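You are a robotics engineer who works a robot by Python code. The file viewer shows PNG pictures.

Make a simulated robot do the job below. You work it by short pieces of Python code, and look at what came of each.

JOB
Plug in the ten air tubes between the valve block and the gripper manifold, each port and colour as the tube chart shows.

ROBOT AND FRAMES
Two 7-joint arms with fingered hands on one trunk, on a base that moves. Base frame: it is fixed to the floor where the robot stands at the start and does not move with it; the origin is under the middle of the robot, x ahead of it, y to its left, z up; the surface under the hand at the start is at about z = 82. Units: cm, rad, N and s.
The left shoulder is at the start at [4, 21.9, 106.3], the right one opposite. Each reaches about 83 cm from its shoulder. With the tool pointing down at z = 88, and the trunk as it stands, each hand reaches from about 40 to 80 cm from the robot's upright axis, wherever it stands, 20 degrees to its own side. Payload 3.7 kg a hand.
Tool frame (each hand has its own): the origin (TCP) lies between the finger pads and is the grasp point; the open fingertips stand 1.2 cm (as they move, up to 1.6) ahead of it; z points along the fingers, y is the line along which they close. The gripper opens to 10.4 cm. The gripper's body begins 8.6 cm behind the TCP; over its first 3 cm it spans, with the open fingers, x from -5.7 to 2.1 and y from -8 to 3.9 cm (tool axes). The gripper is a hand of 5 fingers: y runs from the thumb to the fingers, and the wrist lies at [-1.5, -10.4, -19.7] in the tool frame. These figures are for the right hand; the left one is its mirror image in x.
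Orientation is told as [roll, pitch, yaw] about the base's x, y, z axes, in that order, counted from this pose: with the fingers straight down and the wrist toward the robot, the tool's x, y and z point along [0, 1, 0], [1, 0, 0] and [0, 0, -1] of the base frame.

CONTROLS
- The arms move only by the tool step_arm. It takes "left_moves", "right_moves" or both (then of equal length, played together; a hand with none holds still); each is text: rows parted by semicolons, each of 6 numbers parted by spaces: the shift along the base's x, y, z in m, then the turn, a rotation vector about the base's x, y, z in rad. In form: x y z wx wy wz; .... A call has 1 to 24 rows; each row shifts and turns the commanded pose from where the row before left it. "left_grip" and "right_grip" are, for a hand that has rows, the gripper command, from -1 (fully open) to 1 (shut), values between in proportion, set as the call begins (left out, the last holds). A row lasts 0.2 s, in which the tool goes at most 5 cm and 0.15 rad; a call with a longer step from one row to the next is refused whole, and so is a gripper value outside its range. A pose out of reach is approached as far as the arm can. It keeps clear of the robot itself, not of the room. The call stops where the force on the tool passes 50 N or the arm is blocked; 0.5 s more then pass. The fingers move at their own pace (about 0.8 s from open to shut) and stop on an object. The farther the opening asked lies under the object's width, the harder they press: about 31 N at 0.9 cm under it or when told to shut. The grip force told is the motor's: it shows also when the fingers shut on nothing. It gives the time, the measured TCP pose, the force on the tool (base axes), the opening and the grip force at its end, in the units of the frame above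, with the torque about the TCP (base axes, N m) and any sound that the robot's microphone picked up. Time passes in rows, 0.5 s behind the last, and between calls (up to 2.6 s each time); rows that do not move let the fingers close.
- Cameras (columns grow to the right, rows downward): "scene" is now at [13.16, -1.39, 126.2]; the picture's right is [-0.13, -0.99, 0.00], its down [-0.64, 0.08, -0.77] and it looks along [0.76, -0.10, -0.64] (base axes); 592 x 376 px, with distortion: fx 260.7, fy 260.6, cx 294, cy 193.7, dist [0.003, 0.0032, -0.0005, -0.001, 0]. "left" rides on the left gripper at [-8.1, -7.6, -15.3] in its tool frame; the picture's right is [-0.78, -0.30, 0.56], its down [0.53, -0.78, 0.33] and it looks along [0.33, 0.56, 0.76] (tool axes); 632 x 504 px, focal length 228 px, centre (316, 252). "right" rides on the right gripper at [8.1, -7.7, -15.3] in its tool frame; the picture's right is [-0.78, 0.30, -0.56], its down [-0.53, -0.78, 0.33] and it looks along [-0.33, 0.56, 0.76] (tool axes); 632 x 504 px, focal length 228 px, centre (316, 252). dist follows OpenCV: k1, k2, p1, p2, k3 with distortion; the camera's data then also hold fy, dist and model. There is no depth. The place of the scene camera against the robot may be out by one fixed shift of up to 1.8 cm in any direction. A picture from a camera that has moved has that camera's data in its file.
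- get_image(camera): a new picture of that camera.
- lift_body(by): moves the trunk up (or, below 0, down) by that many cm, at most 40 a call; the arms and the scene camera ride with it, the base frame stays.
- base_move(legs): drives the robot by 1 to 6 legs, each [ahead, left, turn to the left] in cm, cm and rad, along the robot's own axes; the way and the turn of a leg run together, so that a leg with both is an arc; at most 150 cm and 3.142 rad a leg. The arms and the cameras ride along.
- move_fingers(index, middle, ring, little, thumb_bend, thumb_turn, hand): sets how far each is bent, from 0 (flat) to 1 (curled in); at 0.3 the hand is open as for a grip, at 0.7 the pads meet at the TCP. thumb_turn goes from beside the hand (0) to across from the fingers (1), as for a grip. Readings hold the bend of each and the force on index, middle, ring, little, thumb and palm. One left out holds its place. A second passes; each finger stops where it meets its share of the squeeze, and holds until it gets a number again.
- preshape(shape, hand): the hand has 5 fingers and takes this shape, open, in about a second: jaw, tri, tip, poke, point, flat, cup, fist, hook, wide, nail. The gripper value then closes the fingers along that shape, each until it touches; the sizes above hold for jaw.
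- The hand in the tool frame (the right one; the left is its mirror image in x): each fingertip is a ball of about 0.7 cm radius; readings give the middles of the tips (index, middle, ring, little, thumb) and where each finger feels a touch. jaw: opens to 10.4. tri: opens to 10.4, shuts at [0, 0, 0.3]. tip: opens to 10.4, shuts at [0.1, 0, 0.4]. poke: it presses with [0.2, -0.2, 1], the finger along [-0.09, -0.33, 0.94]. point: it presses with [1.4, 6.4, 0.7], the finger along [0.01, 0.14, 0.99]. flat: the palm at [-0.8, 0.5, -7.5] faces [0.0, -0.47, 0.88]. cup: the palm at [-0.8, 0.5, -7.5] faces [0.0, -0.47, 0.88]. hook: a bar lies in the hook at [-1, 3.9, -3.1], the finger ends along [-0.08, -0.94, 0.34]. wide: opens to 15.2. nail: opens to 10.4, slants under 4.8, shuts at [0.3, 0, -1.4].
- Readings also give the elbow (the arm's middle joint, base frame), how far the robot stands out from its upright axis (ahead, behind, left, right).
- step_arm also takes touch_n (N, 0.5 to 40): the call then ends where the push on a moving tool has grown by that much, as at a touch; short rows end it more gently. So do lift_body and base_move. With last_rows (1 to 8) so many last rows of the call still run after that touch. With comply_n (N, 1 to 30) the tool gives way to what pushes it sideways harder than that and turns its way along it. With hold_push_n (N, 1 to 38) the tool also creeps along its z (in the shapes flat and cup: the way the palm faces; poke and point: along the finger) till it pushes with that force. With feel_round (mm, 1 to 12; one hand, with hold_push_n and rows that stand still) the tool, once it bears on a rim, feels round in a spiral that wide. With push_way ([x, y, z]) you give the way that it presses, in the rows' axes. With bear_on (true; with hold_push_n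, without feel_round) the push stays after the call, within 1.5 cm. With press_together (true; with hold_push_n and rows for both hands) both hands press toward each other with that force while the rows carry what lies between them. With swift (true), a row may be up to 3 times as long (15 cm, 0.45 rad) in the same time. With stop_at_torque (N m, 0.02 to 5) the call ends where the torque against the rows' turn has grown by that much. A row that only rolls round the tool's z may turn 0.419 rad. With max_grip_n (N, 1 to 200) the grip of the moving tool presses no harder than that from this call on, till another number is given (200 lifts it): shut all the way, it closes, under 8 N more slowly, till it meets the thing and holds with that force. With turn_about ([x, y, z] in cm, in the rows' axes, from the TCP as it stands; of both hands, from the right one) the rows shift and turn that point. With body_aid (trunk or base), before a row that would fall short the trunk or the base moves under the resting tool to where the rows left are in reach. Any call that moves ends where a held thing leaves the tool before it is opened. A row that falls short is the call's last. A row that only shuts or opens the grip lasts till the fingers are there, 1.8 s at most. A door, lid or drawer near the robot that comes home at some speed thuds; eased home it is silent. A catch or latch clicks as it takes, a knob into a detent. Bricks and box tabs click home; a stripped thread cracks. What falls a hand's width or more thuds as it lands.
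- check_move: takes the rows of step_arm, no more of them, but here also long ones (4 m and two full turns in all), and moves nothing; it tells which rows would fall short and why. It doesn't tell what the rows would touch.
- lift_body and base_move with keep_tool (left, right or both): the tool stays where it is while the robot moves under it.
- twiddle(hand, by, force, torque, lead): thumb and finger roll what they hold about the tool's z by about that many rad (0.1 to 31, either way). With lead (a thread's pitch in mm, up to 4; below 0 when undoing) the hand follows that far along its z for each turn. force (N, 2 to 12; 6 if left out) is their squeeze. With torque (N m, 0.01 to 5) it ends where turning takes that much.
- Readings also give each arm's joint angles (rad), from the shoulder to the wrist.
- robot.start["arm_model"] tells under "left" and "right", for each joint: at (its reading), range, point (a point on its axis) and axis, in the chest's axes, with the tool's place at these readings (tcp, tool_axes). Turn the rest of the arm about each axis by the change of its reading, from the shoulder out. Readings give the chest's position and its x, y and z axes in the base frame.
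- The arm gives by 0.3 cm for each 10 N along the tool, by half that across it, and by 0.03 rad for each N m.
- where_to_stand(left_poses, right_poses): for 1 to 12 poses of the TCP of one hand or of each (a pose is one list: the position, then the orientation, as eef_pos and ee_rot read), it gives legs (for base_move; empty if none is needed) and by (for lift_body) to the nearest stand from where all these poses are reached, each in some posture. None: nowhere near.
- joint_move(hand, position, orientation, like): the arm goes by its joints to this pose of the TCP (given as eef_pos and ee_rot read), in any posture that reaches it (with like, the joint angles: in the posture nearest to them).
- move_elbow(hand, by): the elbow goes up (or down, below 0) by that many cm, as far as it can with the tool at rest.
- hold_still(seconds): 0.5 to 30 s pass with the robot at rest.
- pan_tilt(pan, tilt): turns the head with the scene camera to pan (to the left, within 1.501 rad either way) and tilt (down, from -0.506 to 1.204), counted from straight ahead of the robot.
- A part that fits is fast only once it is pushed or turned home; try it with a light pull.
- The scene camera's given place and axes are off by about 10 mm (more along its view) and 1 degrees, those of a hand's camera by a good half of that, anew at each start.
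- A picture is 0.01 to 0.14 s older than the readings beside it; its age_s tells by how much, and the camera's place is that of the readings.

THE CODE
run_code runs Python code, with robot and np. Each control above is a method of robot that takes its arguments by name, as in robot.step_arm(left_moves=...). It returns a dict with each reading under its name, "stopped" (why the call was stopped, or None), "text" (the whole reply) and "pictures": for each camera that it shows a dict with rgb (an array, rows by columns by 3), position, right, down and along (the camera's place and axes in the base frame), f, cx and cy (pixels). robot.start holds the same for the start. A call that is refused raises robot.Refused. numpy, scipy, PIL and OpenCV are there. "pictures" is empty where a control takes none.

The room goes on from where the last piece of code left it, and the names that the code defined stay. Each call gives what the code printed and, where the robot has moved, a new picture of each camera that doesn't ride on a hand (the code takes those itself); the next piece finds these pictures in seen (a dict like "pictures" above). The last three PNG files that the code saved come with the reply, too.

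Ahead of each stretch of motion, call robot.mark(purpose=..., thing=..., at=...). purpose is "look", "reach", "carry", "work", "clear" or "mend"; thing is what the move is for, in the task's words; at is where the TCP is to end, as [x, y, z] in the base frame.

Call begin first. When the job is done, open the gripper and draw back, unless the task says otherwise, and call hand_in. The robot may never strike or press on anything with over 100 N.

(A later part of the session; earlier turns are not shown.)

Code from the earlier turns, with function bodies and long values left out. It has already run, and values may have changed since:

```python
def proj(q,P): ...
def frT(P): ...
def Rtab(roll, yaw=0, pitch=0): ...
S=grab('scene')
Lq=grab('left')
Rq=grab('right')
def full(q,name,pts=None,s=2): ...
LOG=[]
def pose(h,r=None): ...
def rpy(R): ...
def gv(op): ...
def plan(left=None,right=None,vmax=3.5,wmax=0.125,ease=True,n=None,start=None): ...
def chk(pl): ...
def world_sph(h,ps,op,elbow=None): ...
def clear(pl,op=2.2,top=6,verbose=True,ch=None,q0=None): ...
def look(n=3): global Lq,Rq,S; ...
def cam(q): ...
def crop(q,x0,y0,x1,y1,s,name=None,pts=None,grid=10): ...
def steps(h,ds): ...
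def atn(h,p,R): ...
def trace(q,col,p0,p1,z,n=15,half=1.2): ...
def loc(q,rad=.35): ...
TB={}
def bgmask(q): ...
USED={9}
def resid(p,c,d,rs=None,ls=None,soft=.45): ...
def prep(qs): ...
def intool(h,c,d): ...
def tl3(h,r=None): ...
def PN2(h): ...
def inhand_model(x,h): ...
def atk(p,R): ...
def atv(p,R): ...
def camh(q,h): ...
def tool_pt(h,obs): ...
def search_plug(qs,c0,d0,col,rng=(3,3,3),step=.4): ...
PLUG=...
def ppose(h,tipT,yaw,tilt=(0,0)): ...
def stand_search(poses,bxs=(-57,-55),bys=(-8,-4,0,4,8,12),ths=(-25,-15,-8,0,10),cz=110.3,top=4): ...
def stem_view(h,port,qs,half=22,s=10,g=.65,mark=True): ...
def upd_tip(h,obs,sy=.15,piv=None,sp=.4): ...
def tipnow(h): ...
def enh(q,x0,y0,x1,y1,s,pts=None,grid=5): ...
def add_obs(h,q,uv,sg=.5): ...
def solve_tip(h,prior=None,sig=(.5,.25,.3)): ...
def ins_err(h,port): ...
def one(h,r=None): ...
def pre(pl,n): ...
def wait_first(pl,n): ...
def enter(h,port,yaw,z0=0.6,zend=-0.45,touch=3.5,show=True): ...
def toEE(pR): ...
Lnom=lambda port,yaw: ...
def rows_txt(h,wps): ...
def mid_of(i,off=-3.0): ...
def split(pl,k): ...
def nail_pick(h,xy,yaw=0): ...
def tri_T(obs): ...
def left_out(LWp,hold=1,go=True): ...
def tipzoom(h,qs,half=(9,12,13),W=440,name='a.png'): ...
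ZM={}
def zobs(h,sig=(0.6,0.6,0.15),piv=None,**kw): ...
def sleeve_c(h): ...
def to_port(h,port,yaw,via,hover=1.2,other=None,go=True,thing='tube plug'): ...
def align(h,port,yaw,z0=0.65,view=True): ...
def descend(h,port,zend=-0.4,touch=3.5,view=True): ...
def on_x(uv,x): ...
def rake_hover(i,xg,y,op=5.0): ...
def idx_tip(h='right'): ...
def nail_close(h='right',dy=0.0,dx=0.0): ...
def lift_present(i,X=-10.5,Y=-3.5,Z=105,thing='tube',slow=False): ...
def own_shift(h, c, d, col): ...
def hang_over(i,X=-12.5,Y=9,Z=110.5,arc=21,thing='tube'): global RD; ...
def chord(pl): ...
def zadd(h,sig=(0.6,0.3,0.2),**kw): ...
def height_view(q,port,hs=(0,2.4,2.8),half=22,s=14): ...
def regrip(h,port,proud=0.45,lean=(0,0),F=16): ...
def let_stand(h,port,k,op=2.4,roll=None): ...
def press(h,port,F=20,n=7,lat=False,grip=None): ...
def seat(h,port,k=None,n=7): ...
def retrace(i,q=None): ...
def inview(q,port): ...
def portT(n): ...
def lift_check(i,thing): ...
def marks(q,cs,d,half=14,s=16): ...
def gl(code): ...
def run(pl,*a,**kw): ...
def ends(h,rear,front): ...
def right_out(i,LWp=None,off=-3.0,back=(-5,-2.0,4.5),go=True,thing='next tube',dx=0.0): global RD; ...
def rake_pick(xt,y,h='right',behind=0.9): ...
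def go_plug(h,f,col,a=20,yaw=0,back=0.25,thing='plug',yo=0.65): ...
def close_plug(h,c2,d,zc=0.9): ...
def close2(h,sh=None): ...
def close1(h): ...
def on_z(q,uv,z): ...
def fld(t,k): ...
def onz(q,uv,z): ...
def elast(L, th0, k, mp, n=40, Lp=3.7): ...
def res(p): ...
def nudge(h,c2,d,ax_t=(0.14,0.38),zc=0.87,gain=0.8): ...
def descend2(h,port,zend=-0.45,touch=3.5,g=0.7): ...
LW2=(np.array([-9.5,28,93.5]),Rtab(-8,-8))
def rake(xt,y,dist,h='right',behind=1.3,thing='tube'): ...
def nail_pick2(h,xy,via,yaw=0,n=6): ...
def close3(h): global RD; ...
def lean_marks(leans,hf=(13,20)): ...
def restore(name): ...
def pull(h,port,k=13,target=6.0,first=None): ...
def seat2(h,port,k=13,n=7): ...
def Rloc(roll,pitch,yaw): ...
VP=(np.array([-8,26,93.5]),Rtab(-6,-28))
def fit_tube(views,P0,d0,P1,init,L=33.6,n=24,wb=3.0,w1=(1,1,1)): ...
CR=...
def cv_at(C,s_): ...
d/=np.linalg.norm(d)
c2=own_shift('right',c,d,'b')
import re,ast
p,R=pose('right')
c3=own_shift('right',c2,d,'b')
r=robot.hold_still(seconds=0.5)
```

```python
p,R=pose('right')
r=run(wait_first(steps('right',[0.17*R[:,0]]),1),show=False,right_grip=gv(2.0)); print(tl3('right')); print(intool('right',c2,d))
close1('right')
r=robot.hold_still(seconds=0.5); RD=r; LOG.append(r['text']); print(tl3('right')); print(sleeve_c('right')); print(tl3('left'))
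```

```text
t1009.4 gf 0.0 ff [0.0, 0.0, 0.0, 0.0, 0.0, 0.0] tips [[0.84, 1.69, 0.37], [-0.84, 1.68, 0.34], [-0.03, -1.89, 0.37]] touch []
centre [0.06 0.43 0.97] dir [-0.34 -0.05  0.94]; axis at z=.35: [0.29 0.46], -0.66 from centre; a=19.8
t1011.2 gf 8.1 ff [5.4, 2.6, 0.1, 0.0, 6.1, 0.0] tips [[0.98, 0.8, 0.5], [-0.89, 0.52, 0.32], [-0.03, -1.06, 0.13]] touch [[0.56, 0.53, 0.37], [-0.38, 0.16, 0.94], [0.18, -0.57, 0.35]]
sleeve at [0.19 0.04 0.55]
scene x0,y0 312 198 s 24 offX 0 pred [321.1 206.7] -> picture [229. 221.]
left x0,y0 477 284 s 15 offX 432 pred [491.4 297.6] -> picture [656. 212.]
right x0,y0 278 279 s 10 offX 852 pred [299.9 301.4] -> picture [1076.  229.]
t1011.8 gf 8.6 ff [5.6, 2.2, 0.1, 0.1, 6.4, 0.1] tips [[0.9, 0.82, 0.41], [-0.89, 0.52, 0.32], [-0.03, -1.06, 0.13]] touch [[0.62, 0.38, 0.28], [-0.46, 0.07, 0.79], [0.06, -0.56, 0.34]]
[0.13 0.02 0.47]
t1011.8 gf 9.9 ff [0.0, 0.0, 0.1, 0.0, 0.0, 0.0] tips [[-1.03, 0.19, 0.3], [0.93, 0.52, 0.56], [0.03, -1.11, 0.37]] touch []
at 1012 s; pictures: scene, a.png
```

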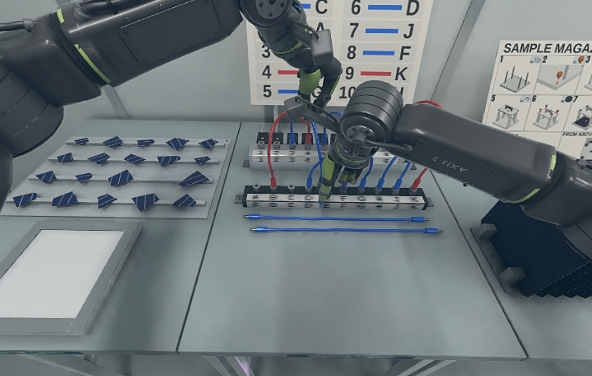

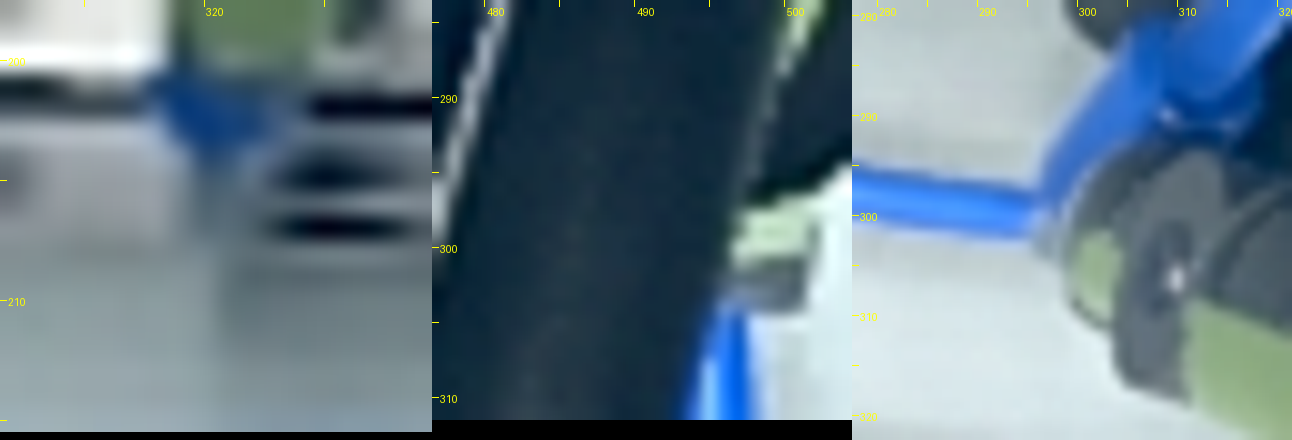

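```python
zobs('right',scene=(222,222,0.7),right=(1050,238,0.6))
p,R=pose('left')
pl=plan(left=[(p-R[:,2]*2.5+[0,0.8,0.8],R),(np.array([0.5,14,107.5]),Rloc(2,0,-45)),(np.array([-5.5,23.5,103]),Rloc(-4,0,-33)),VP]); clear(pl,op=3.6,top=3); chk(pl)
print([round(float((np.linalg.norm(world_sph('left',x,3.6)[0][:,None]-CR[None],axis=2)-world_sph('left',x,3.6)[1][:,None]).min()),1) for x in pl['left']])
robot.mark(purpose='clear',thing='blue tube, its plug now held by the right hand',at=list(frT(VP[0])))
r=run(wait_first(pl,2),hold=1,show=False,left_grip=gv(3.6)); print(tl3('right'))
look(4); prep([S,Lq,Rq]); tipzoom('right',[S,Lq,Rq],half=(9,14,14))
```

```text
right tip [-0.39 -0.29  3.28] sd [0.07 0.08 0.12] d [-0.18 -0.11  0.98] res [-0.4  0.3  0.2 -0.1  0.2 -0.3 -0.1] | world [-6.96  3.7  86.64]
rows 12 [((2.0, 'cam/wrist', 0), 'LR'), ((8.4, 'ttip', 12), ('l', 'solar')), ((9.0, 'itip', 12), ('l', 'man'))] LR (2.0, 'cam/wrist', 0) {'left': array([0.  , 0.45]), 'right': array([0.  , 0.59])}
[4.0, 4.5, 5.4, 5.0, 4.6, 5.1, 5.9, 7.1, 8.4, 9.2, 9.5, 9.8, 9.9]
t1016.4 gf 8.2 ff [5.7, 1.6, 0.1, 0.0, 6.6, 0.0] tips [[0.9, 0.82, 0.41], [-0.97, 0.45, 0.35], [-0.03, -1.06, 0.13]] touch [[0.73, 0.33, 0.31], [-0.47, 0.1, 0.66], [0.16, -0.56, 0.28]]
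scene x0,y0 311 200 s 24 offX 0 pred [320.  208.9] -> picture [228. 225.]
left x0,y0 444 124 s 15 offX 432 pred [457.6 138.1] -> picture [643. 219.]
right x0,y0 283 289 s 15 offX 852 pred [297.1 302.8] -> picture [1071.  214.]
at 1016 s; pictures: scene, a.png
```

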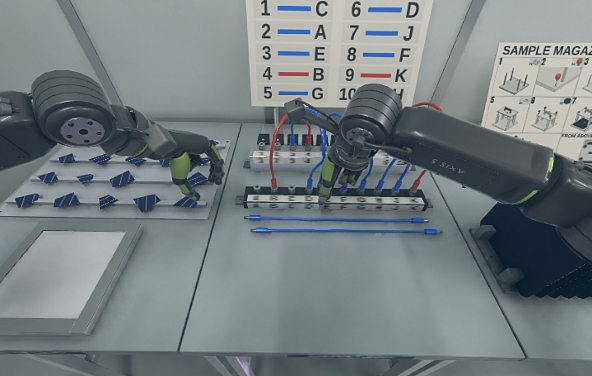

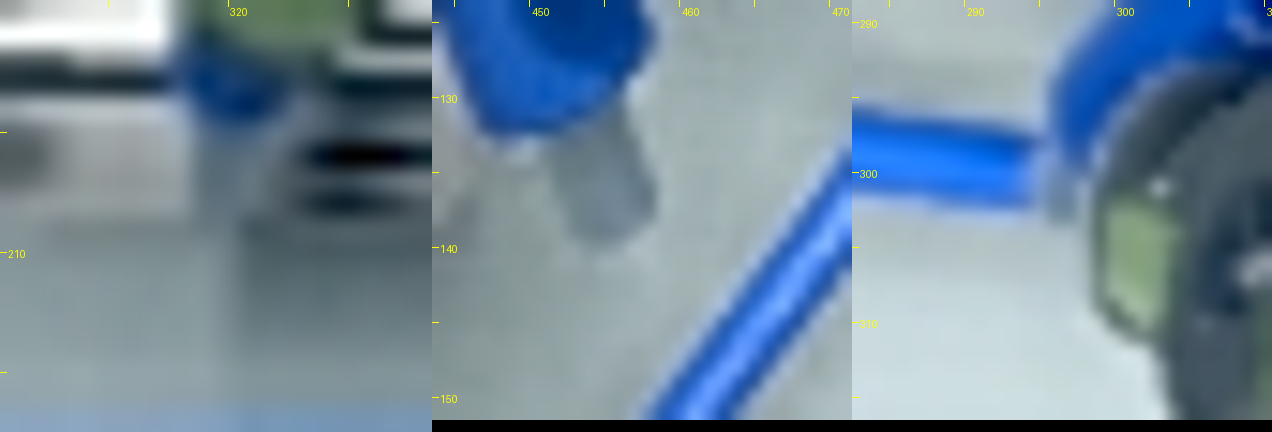

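```python
zobs('right',scene=(222,205,0.8),left=(608,205,0.4),right=(1062,190,0.6))
P=portT('E')
p,R=pose('right')
via=[ppose('right',P+[-4.2,0.9,2.0],-18,tilt=(-0.2,0)),ppose('right',P+[-1.6,0.2,1.8],-22,tilt=(-0.05,0))]
r=to_port('right','E',-22,via,hover=0.85,thing='blue tube plug')
```

```text
right tip [-0.15 -0.3   3.06] sd [0.06 0.06 0.07] d [-0.12 -0.13  0.99] res [-0.7 -0.4  1.1  0.7  0.3 -1.2  0.4 -0.  -1.5] | world [-6.87  4.02 86.63]
pose [-0.16  1.84 89.7 ] [  6.68  -7.22 -22.42]
rows 5 [((2.6, 'ttip', 5), ('r', 'mports')), ((3.5, 'mdip', 0), ('r', 'man')), ((4.3, 'elbow', 0), ('r', 'stack'))] LR (9.9, 'imcp/cam', 5) {'left': array([0.  , 0.46]), 'right': array([0. , 0.6])}
t1018.8 right p [-0.11  1.86 89.76] F [-0.1, 0.6, 0.5] mean None ff [9.9, 6.4, 0.0, 0.1, 10.0, 0.0] stop  {}
t1018.8 gf 0.0 ff [0.0, 0.0, 0.0, 0.1, 0.0, 0.1] tips [[-0.9, 2.52, 0.5], [0.91, 2.62, 0.38], [-0.01, -2.62, 0.28]] touch []
t1018.8 gf 11.9 ff [9.9, 6.4, 0.0, 0.1, 10.0, 0.0] tips [[1.0, 0.84, 0.56], [-0.9, -0.08, 0.17], [-0.17, -0.69, 0.22]] touch [[0.74, 0.7, 0.33], [-0.36, 0.17, 0.4], [-0.21, -0.18, 0.35]]
err [0.04 0.   0.91]
scene x0,y0 317 176 s 24 offX 0 pred [326.5 184.6] -> picture [239. 217.]
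left x0,y0 396 104 s 18 offX 432 pred [408.3 115.7] -> picture [662. 220.]
right x0,y0 282 288 s 16 offX 864 pred [295.3 300.7] -> picture [1085.  212.]
at 1019 s; pictures: scene, a.png
```

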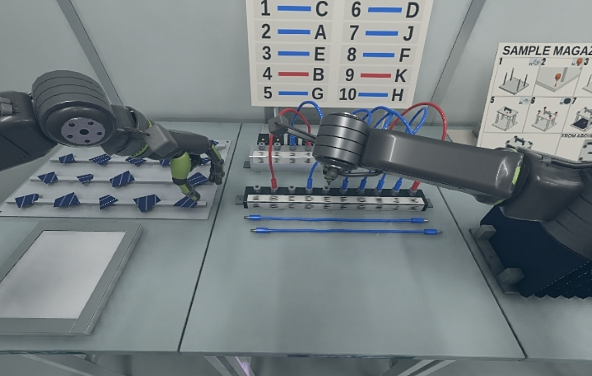

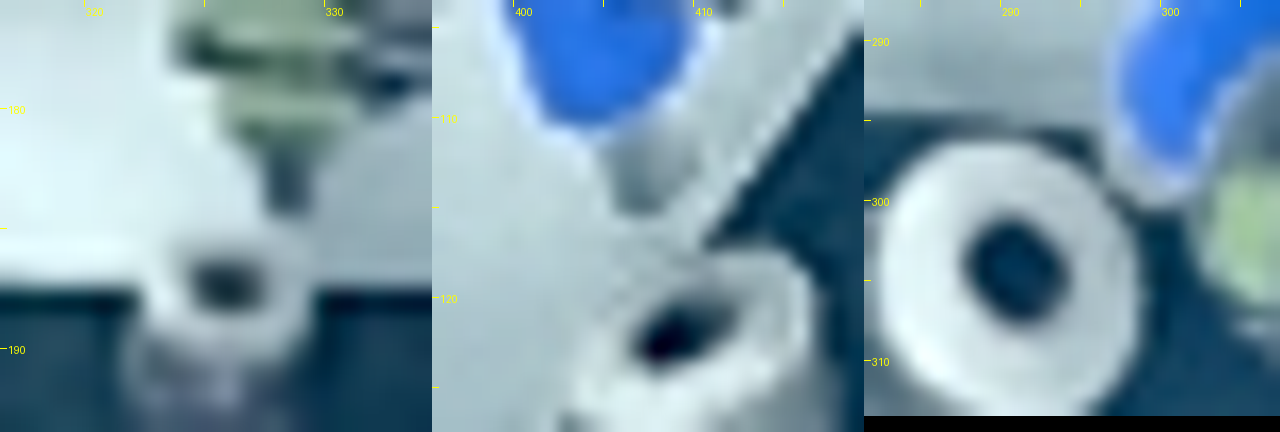

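```python
zobs('right',scene=(288,188,0.5),left=(655,172,0.5),right=(1152,160,0.5)); print(ins_err('right','E'))
p,R=pose('right'); print('dir',R@PLUG['right']['d'])
for q in (S,Lq,Rq):
    _,x0,y0,s,off=ZM[q['cam']]; uv=proj(cam(q),frT(portT('E')))[0]; print(q['cam'],np.round([(uv[0]-x0+.5)*s+off,(uv[1]-y0+.5)*s]))
```

```text
right tip [-0.45  0.15  3.09] sd [0.06 0.07 0.1 ] d [-0.24 -0.05  0.97] res [-0.4  0.7  0.5 -0.7 -0.6 -0.4 -0.5  0.8  0.2] | world [ 0.35  1.56 86.68]
[ 0.35 -0.44  0.9 ]
dir [ 0.02 -0.15 -0.99]
scene [230. 288.]
left [687. 329.]
right [1018.  271.]
at 1019 s; pictures: none, as the robot has not moved
```

```python
P=portT('E'); pA=ppose('right',P+[0,0,0.6],-22,tilt=(0,-0.04))
pl=plan(right=[pA],n=2); print(rpy(pA[1])); clear(pl,top=2)
r=run(pl,hold=1,show=False); print(tl3('right')); print(ins_err('right','E'))
look(3); prep([S,Lq,Rq]); tipzoom('right',[S,Lq,Rq])
```

```text
[ 11.57  -3.72 -22.06]
rows 2 [((2.4, 'mdip', 2), ('r', 'mports')), ((3.8, 'mdip', 2), ('r', 'man'))] LR (9.8, 'imcp/cam', 0) {'left': array([0.  , 0.46]), 'right': array([0.  , 0.55])}
t1019.7 gf 11.8 ff [10.4, 6.3, 0.0, 0.0, 11.1, 0.0] tips [[1.04, 0.81, 0.39], [-0.87, -0.17, 0.07], [-0.17, -0.69, 0.22]] touch [[0.65, 0.67, 0.25], [-0.37, 0.11, 0.29], [-0.16, -0.2, 0.27]]
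[ 0.01 -0.12  0.82]
scene x0,y0 318 176 s 24 offX 0 pred [326.9 184.9] -> picture [226. 225.]
left x0,y0 397 104 s 18 offX 432 pred [409.1 115.8] -> picture [659. 221.]
right x0,y0 288 285 s 16 offX 864 pred [300.7 297.5] -> picture [1075.  209.]
at 1020 s; pictures: scene, a.png
```

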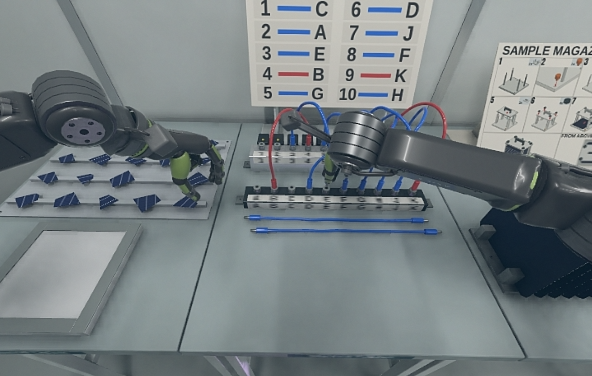

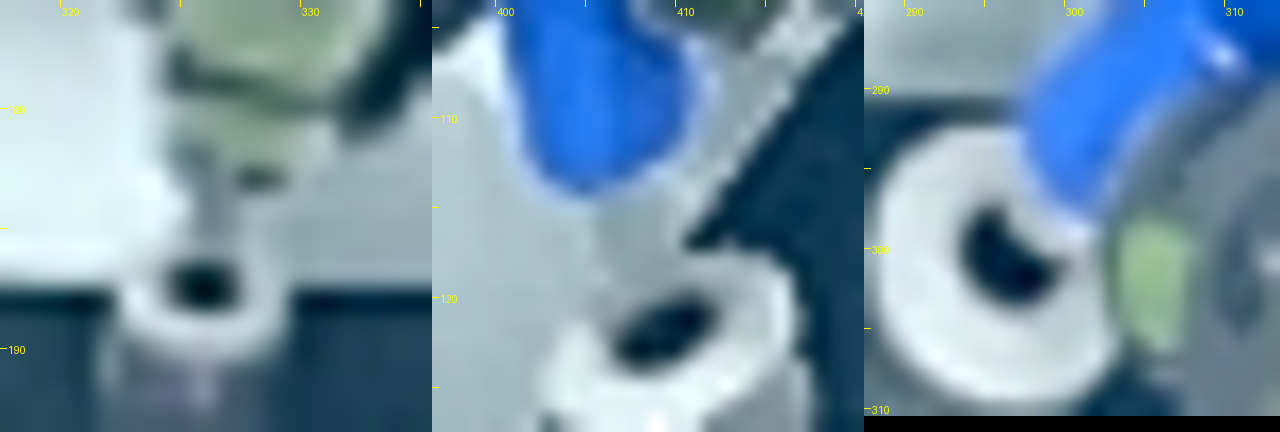

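```python
zobs('right',scene=(216,232,0.6),left=(642,248,0.6),right=(1052,218,0.5)); print(ins_err('right','E'))
robot.mark(purpose='work',thing='blue tube plug into manifold port E',at=list(frT(pose('right')[0]+[0,0,-1.6])))
r=descend2('right','E')
```

```text
right tip [-0.42  0.17  3.22] sd [0.06 0.07 0.1 ] d [-0.2  -0.04  0.98] res [ 0.3 -0.2  0.9 -0.8 -0.8 -0.3  0.1  0.   0.8] | world [ 0.06  1.92 86.48]
[ 0.06 -0.08  0.71]
t1021.3 right p [-0.46  1.98 88.88] F [-0.7, -1.0, -0.4] mean None ff [10.3, 7.2, 0.0, 0.0, 11.4, 0.0] stop stopped in row 5 (right hand): the force on the tool changed {}
err [-0.01  0.07 -0.11]
t1021.3 gf 12.0 ff [10.3, 7.2, 0.0, 0.0, 11.4, 0.0] tips [[1.04, 0.81, 0.39], [-0.87, -0.17, 0.07], [-0.17, -0.69, 0.22]] touch [[0.61, 0.66, 0.22], [-0.39, 0.11, 0.31], [-0.28, -0.2, 0.28]]
sleeve rel port [-0.15  0.08  2.89]
scene x0,y0 317 178 s 24 offX 0 pred [325.8 187. ] -> picture [224. 229.]
left x0,y0 397 110 s 16 offX 432 pred [409.5 122.9] -> picture [641. 214.]
right x0,y0 285 283 s 15 offX 848 pred [298.6 297.4] -> picture [1060.  224.]
at 1021 s; pictures: scene, a.png
```

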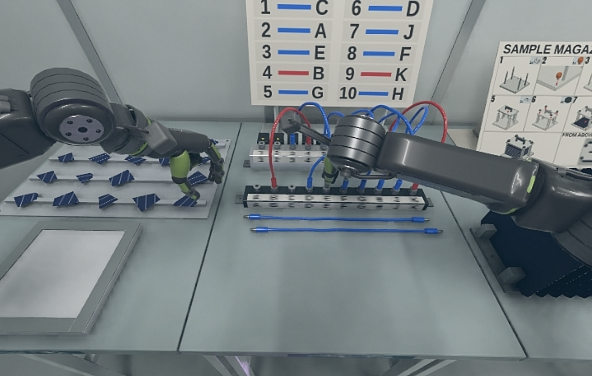

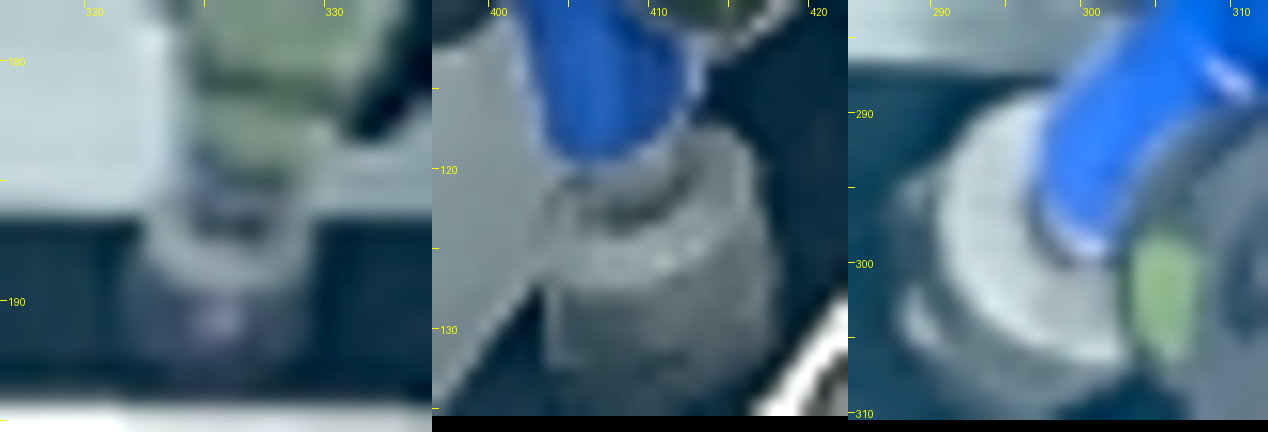

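```python
print(seat2('right','E',k=13))
```

```text
t1023.0 right p [-0.52  1.97 87.72] F [-3.6, -1.2, 14.7] mean [-2.26, -1.28, 10.67] ff [10.8, 9.7, 0.0, 0.1, 13.7, 0.0] stop  {'heard': 'snap'}
err [-0.05  0.06 -1.27]
t1023.0 gf 12.0 ff [10.8, 9.7, 0.0, 0.1, 13.7, 0.0] tips [[1.04, 0.81, 0.39], [-0.87, -0.17, 0.07], [-0.17, -0.69, 0.22]] touch [[0.69, 0.67, 0.05], [-0.38, -0.12, 0.45], [-0.24, -0.21, 0.29]]
t1024.2 right p [-0.38  1.99 88.06] F [-2.5, -0.5, -11.2] mean [-2.34, -0.51, -9.81] ff [10.2, 10.4, 0.0, 0.0, 10.8, 0.1] stop  {}
  dz 1.67 rose 0.34 mean -9.8 t1024.2 gf 12.3 ff [10.2, 10.4, 0.0, 0.0, 10.8, 0.1] tips [[1.15, 0.89, 0.64], [-0.87, -0.17, 0.07], [-0.17, -0.69, 0.22]] touch [[0.67, 0.73, 0.16], [-0.49, 0.09, 0.51], [-0.24, -0.14, 0.21]]
True
at 1024 s; pictures: scene, a.png
```

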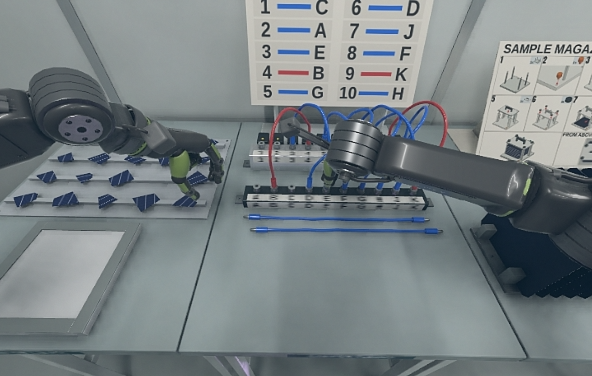

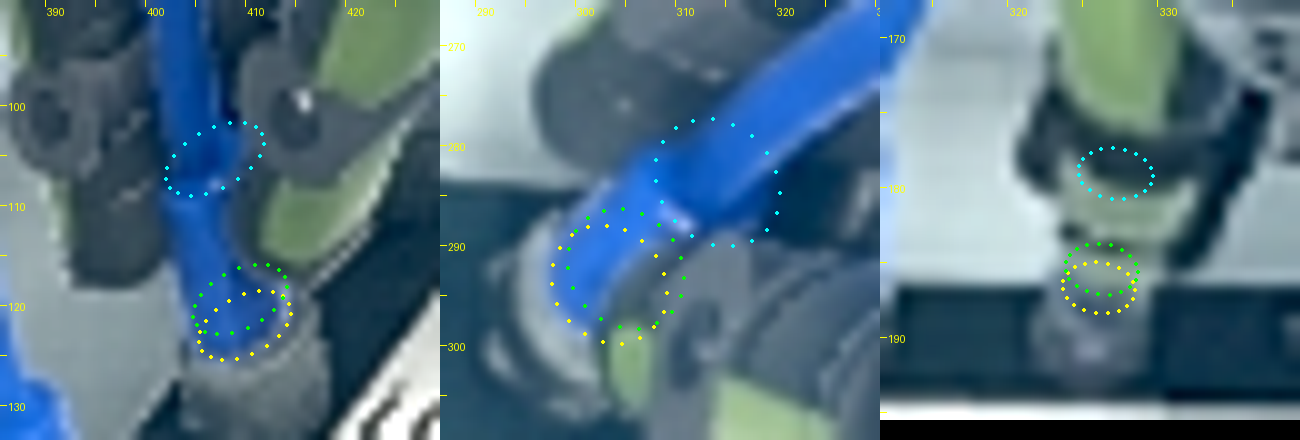

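```python
print(USED)
for i in (1,2):
    print(i,np.round(retrace(i),2).tolist(),TB[i]['L'][0],TB[i]['R'][0],mid_of(i))
full(Lq,'a.png')
```

```text
{0, 3, 4, 5, 6, 7, 8, 9}
1 [[-6.34, 16.07], [-6.41, 14.54], [-6.48, 13.01], [-6.52, 11.48], [-6.48, 9.95], [-6.46, 8.42], [-6.56, 6.89], [-6.66, 5.36], [-6.56, 3.83], [-6.45, 2.3], [-6.45, 0.77], [-6.47, -0.75], [-6.57, -2.28], [-6.56, -3.81], [-6.56, -5.34], [-6.57, -6.87], [-6.51, -8.4], [-6.53, -9.93], [-6.53, -11.46], [-6.48, -12.99], [-6.44, -14.52], [-6.36, -16.05]] [-6.46 18.07 82.58] [ -6.48 -18.05  82.58] [-6.56 -2.99]
2 [[-9.73, 14.12], [-9.7, 12.6], [-9.72, 11.07], [-9.7, 9.54], [-9.63, 8.02], [-9.56, 6.49], [-9.62, 4.96], [-9.64, 3.44], [-9.57, 1.91], [-9.43, 0.38], [-9.47, -1.14], [-9.47, -2.67], [-9.49, -4.2], [-9.47, -5.72], [-9.47, -7.25], [-9.46, -8.78], [-9.42, -10.3], [-9.42, -11.83], [-9.47, -13.36], [-9.46, -14.88], [-9.43, -16.41], [-9.4, -17.94]] [-9.89 16.12 82.58] [ -9.49 -19.94  82.58] [-9.48 -4.91]
at 1024 s; pictures: a.png
```

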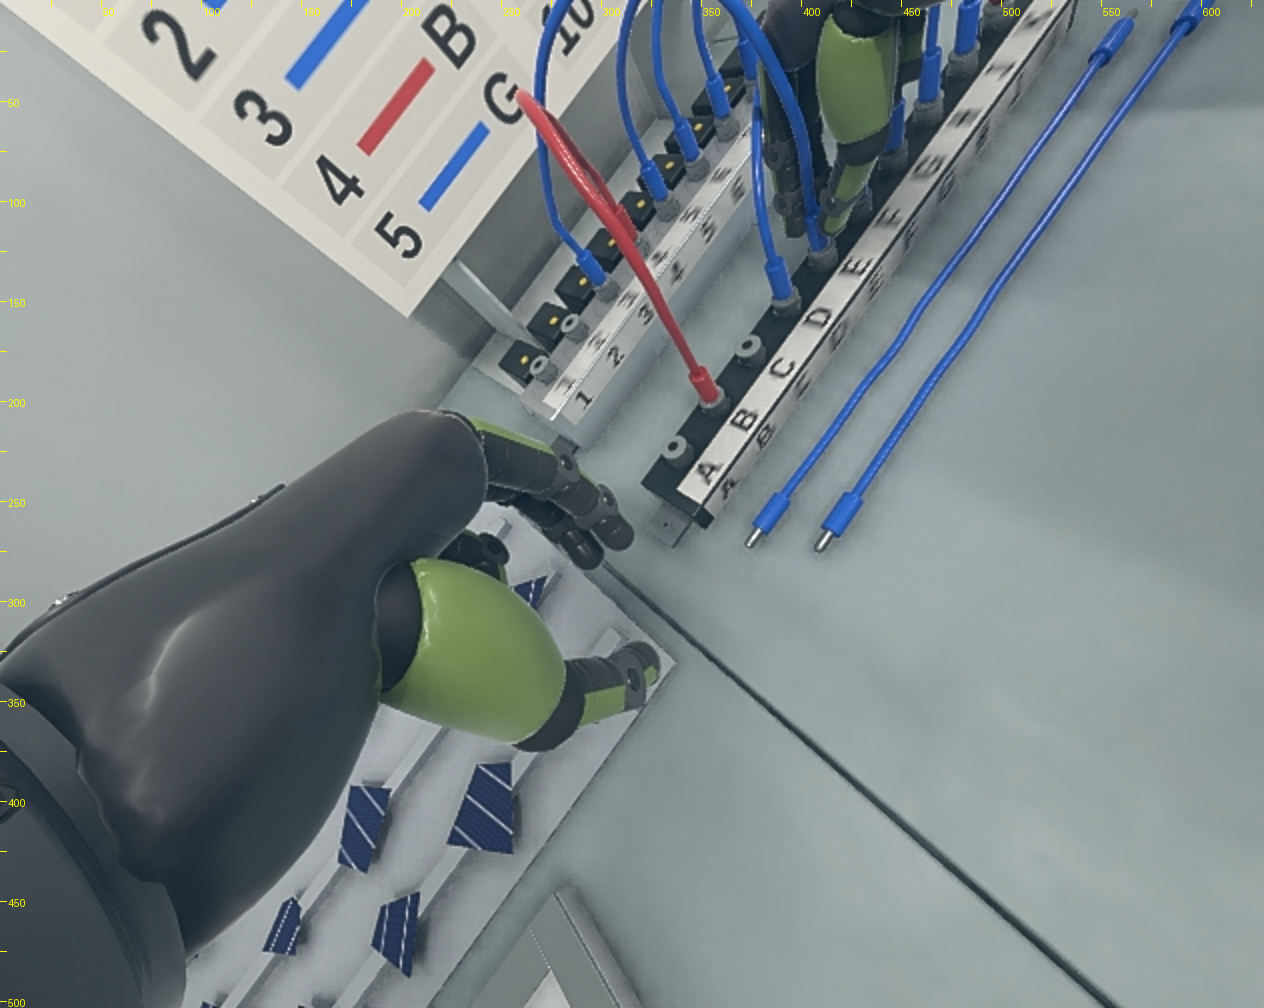

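```python
T=right_out(2,LWp=LW2,off=-3,back=(-5,-1.8,4.5),dx=-1.85,thing='blue tube for 2-A')
```

```text
rows 8 [((1.2, 'mdip', 0), ('r', 'mports')), ((2.3, 'ttip', 0), ('r', 'man')), ((2.4, 'mdip', 8), ('r', 'table')), ((5.2, 'elbow', 0), ('r', 'stack'))] LR (11.0, 'cam/cam', 4) {'left': array([0.  , 0.31]), 'right': array([0.  , 0.39])}
t1028.1 right p [-11.38  -5.38  86.07] F [-0.3, 0.6, -0.8] mean None ff [0.0, 0.0, 0.1, 0.0, 0.0, 0.0] stop  {}
[-9.48 -4.91] [-9.48 -9.49 -9.49 -9.51 -9.51 -9.5  -9.49] loc [-0.08  0.02 -0.08] 6
neighbour [-6.53 -6.57 -6.61 -6.59 -6.59 -6.6  -6.6 ]
at 1031 s; pictures: scene, a.png
```

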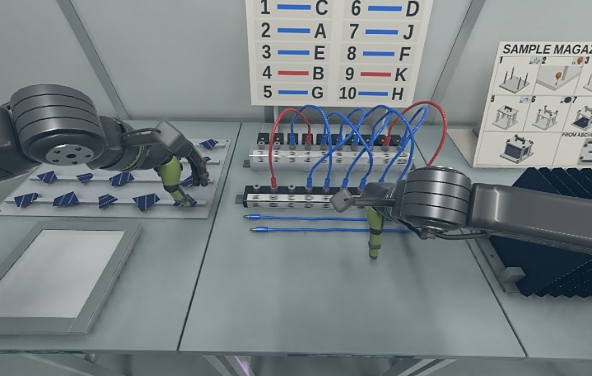

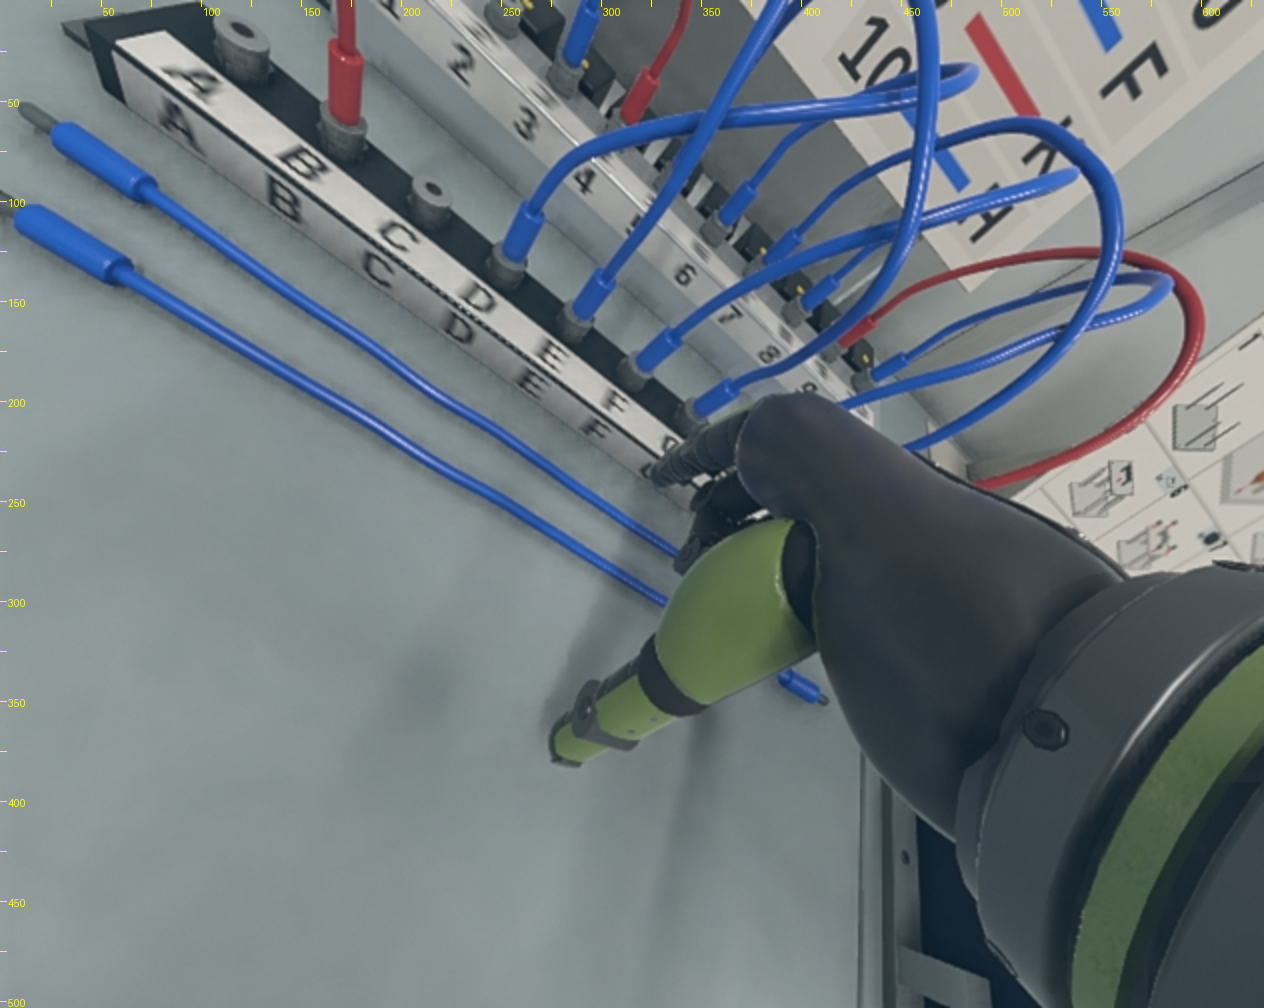

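```python
ok=rake(-9.5,-4.9,2.1,thing='blue tube for 2-A'); print(ok)
look(2); prep([S,Lq,Rq])
T=trace(Rq,'b',[-11.2,-0.9],[-11.2,-6.9],82.33,n=7); print(np.round(T,2).tolist())
print(np.round(trace(Rq,'b',[-6.55,-0.9],[-6.55,-6.9],82.33,n=7),2).tolist()); print(pose('right')[0])
crop(Rq,200,180,440,380,4,'a.png')
```

```text
op 5.26 [0.11, 3.11, -1.15] err [ 0.02 -0.22 -0.01]
t1036.0 right p [-11.5   -5.01  81.56] F [0.2, 0.2, 1.3] mean None ff [0.7, 0.1, 0.1, 0.0, 0.9, 0.1] stop  {}
idx [-8.26 -4.96 82.82] 5.01
t1037.1 right p [-13.75  -5.02  81.68] F [0.1, -0.3, 0.3] mean None ff [0.3, 0.1, 0.0, 0.1, 0.0, 0.0] stop  {}
idx [-10.51  -4.97  82.94] 5.0
True
[[-11.34, -0.9], [-11.42, -1.9], [-11.46, -2.9], [-11.5, -3.9], [-11.4, -4.9], [-11.4, -5.9], [-11.57, -6.9]]
[[-6.53, -0.9], [-6.57, -1.9], [-6.61, -2.9], [-6.6, -3.9], [-6.6, -4.9], [-6.71, -5.9], [-6.6, -6.9]]
[-13.75  -5.02  81.68]
at 1037 s; pictures: scene, a.png
```

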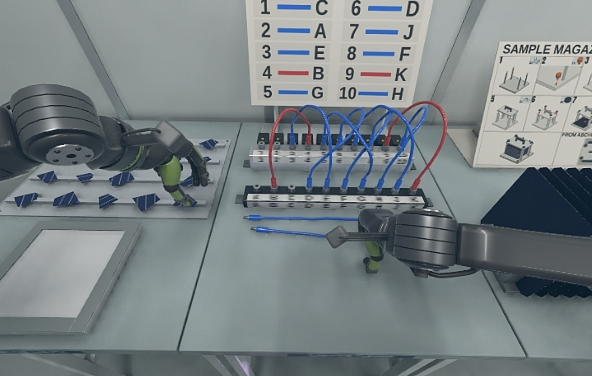

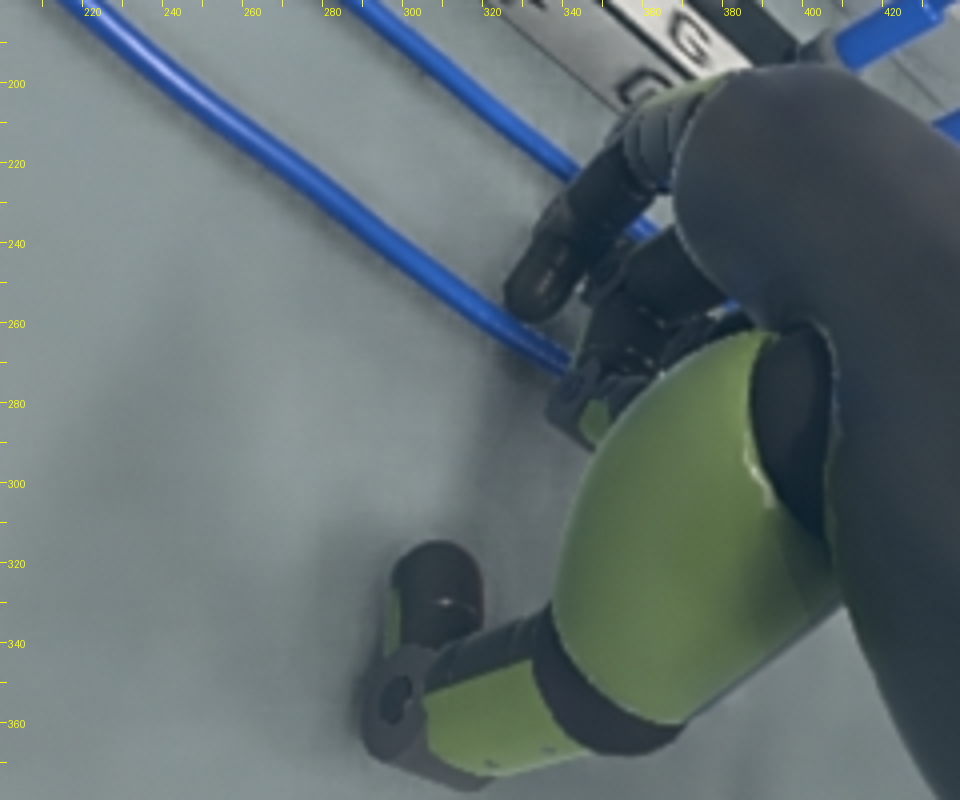

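```python
p,_=pose('right')
robot.mark(purpose='reach',thing='blue tube for 2-A',at=list(frT(atn('right',[-11.5,-4.9,82.4],Rtab(0))[0])))
r=nail_pick2('right',[-11.5,-4.9],[p+[1.1,0,0.9]],n=3)
if pose('right')[0][2]<81.65: print(lift_check(2,'blue tube for 2-A'))
```

```text
err [-0.03 -0.04  0.13] op 1.99
t1039.8 right p [-11.49  -5.12  81.46] F [0.6, 0.4, 1.2] mean None ff [1.4, 0.0, 0.0, 0.0, 0.0, 0.0] stop stopped in row 5 (right hand): the force on the tool changed {}
t1041.7 right p [-11.6   -5.18  81.52] F [-1.2, -0.4, 2.5] mean [0.2, -0.08, 2.01] ff [2.4, 0.1, 0.1, 0.1, 0.0, 0.1] stop  {}
t1041.7 gf 7.5 ff [2.4, 0.1, 0.1, 0.1, 0.0, 0.1] tips [[0.41, 0.3, -1.31], [-0.91, -0.45, -5.3], [0.36, -1.32, -1.52]] touch [[0.67, 0.66, -0.7]] 0.0
tube beside the nails: 0.78 0.59
True
at 1043 s; pictures: scene, c.png
```

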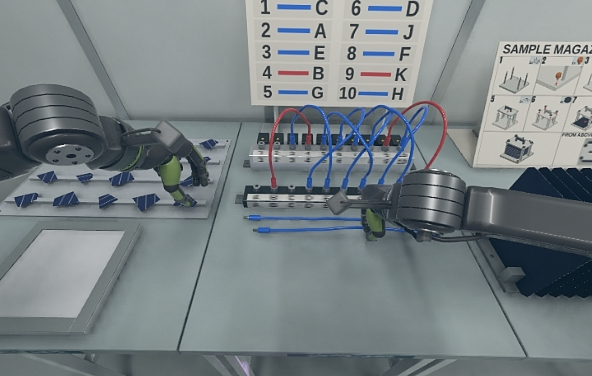

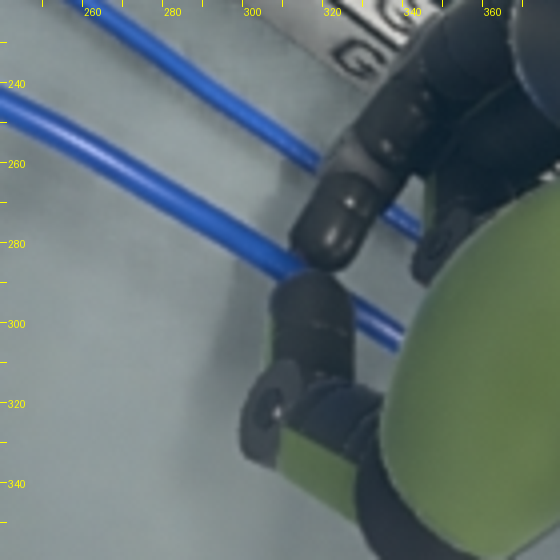

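```python
f=lift_present(2,X=-12,Y=4.5,thing='blue tube for 2-A')
```

```text
rows 10 [((3.9, 'fa3', 0), ('r', 'stack')), ((4.4, 'tip2', 0), ('r', 'table')), ((5.9, 'idip', 0), ('r', 'man'))] LR (11.3, 'cam/cam', 10) {'left': array([0.  , 0.31]), 'right': array([0.  , 0.39])}
t1045.4 right p [-12.33   4.29 103.66] F [0.5, 0.5, -0.3] mean [-0.31, 0.44, 0.05] ff [0.1, 0.0, 0.0, 0.0, 0.1, 0.1] stop  {}
(array([-12.53,  19.09,  90.76]), np.float64(7.286764959493071))
(array([-12.55,  18.86,  91.03]), array([-0.02,  0.5 , -0.87]), 0.07131567166381093)
at 1053 s; pictures: scene, a.png
```

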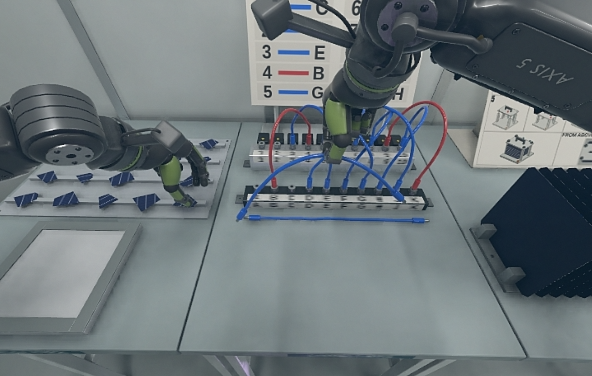

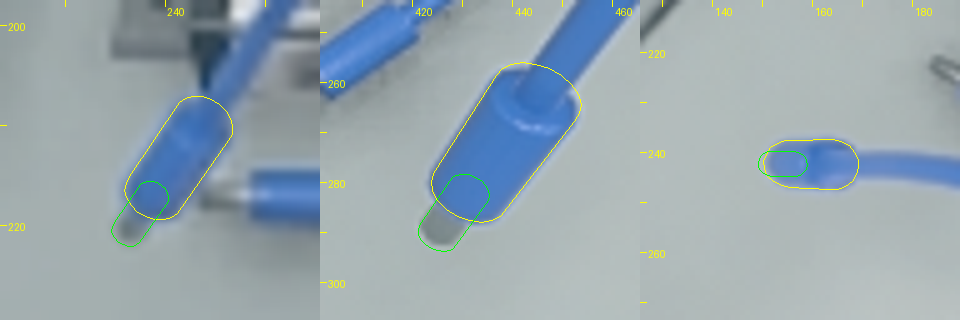

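```python
c2,d2=go_plug('left',(f[0]+0.12*f[1],f[1],0),'b',a=19,yaw=-3,back=0.55,yo=0.45,thing='left plug of the blue tube for 2-A')
last=None
for l in LOG:
    try:
        g=lambda k:re.search(k+r': (.*)',l).group(1)
        ff=ast.literal_eval(g('left_finger forces')); tp=ast.literal_eval(g('left_fingertips')); t=float(g('time_s'))
    except Exception: continue
    if ff[4]>3 and ff[0]+ff[1]>3 and 'left_shape: tri' in l and t>400:
        key=np.array([tp[0][1],tp[1][1],tp[4][1]])
        if last is None or np.abs(key-last[0]).max()>0.25 or t-last[1]>15 or 'snap' in l:
            print(t,[ff[0],ff[1],ff[4]],tp[0],tp[1],tp[4],g('left_ee_rot'),'snap' if 'snap' in l else '')
            last=(key,t)
        else: last=(last[0],t)
```

```text
[-12.98  18.52  91.75] [10.77  2.11 -1.79]
rows 6 [((2.1, 'cam/tip2', 6), 'LR'), ((7.9, 'mdip', 1), ('l', 'solar')), ((8.6, 'mdip', 6), ('l', 'table'))] LR (2.1, 'cam/tip2', 6) {'left': array([0.  , 0.23]), 'right': array([0.  , 0.49])}
t1055.6 left p [-12.79  18.57  91.49] F [0.5, -0.2, -0.4] mean None ff [0.1, 0.0, 0.0, 0.1, 0.2, 0.1] stop  {}
own cam shift px 1.0 -1.4 score 1.16 tool [-0.11  0.08  0.04]
centre [0.14 0.33 0.65] dir [ 0.33 -0.    0.95]; axis at z=.35: [0.03 0.33], -0.32 from centre; a=19.0
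401.7 [2.5, 6.9, 6.6] [-0.82, 0.2, 0.27] [0.91, 1.01, 0.47] [-0.23, -0.58, 0.19] [-0.182, -0.106, -0.376] 
408.8 [8.2, 15.2, 12.4] [-0.83, 0.07, 0.27] [0.85, 1.08, 0.4] [-0.09, -0.46, 0.14] [-0.041, -0.076, -0.38] snap
460.3 [6.8, 3.0, 5.7] [-0.96, 1.01, 0.38] [0.88, 0.01, 0.19] [0.02, -0.82, 0.24] [0.046, 0.133, 0.14] 
614.5 [2.7, 5.6, 9.5] [-0.95, 0.5, 0.39] [0.95, 0.59, 0.46] [0.01, -1.08, 0.37] [-0.194, -0.065, 0.128] 
635.4 [4.5, 5.3, 7.9] [-0.83, 0.75, 0.35] [0.87, 0.71, 0.35] [0.01, -0.98, 0.31] [-0.194, -0.065, 0.128] 
686.1 [4.4, 8.4, 7.8] [-0.78, 0.14, 0.3] [0.92, 1.0, 0.46] [0.03, -0.83, 0.27] [-0.139, -0.005, -0.377] 
688.1 [11.2, 15.8, 15.7] [-0.73, 0.23, 0.13] [0.94, 1.01, 0.43] [-0.03, -0.73, 0.17] [-0.137, -0.013, -0.374] snap
734.5 [2.9, 7.7, 9.8] [-0.92, -0.04, 0.29] [1.01, 0.77, 0.39] [-0.13, -0.85, 0.27] [0.205, 0.083, 0.1] 
800.9 [2.6, 5.9, 6.7] [-0.89, 0.36, 0.36] [1.03, 1.12, 0.36] [-0.02, -0.89, 0.23] [0.228, -0.179, -0.355] 
831.1 [7.3, 11.8, 14.8] [-0.95, 0.47, 0.43] [0.86, 0.82, 0.55] [0.01, -0.87, 0.42] [-0.159, 0.0, -0.242] 
832.7 [9.8, 14.5, 18.8] [-0.92, 0.31, 0.34] [0.86, 0.82, 0.55] [0.01, -0.87, 0.42] [-0.163, -0.01, -0.241] snap
888.2 [4.4, 7.3, 10.0] [-0.94, 0.39, 0.35] [0.79, 0.75, 0.4] [0.01, -0.96, 0.2] [0.233, -0.014, 0.077] 
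908.5 [2.0, 6.4, 6.8] [-0.88, 0.4, 0.34] [0.94, 0.46, 0.41] [-0.2, -0.79, 0.17] [0.004, 0.002, 0.136] 
914.2 [0.0, 3.1, 4.8] [-0.92, 0.04, 0.46] [0.89, 0.02, 0.22] [-0.12, -0.46, 0.16] [-0.124, -0.122, -0.377] 
959.1 [20.3, 19.4, 13.1] [-0.84, -0.15, 0.21] [0.9, -0.28, -0.03] [0.05, -0.45, 0.2] [0.117, 0.25, -0.248] snap
at 1056 s; pictures: scene, a.png
```

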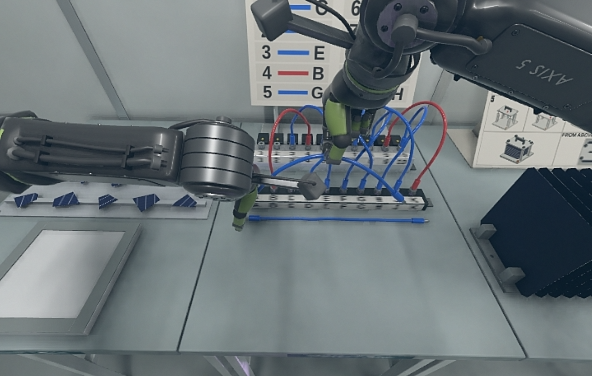

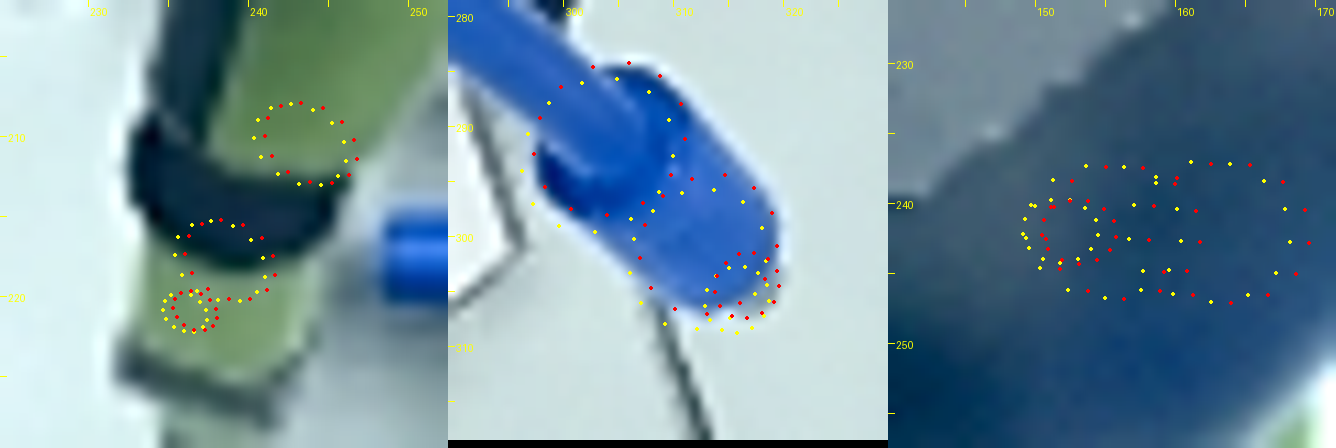

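```python
nudge('left',c2,d2,ax_t=(-0.06,0.38),zc=0.85,gain=0.9); close1('left')
```

```text
shift [ 0.03 -0.05 -0.2 ]
centre [0.04 0.52 0.81] dir [ 0.33 -0.    0.95]; axis at z=.35: [-0.12  0.52], -0.49 from centre; a=19.0
t1058.7 gf 11.8 ff [5.6, 10.5, 0.0, 0.1, 9.1, 0.0] tips [[-0.78, 0.07, 0.35], [1.03, 0.51, 0.41], [-0.34, -0.86, 0.19]] touch [[-0.62, 0.32, 0.33], [0.63, 0.27, 0.64], [-0.05, -0.31, 0.21]]
sleeve at [0.   0.25 0.39]
scene x0,y0 229 216 s 24 offX 0 pred [237.6 224.6] -> picture [217. 218.]
right x0,y0 138 234 s 15 offX 432 pred [152.2 247.8] -> picture [652. 214.]
left x0,y0 302 287 s 10 offX 852 pred [323.9 308.8] -> picture [1076.  223.]
at 1059 s; pictures: scene, a.png
```

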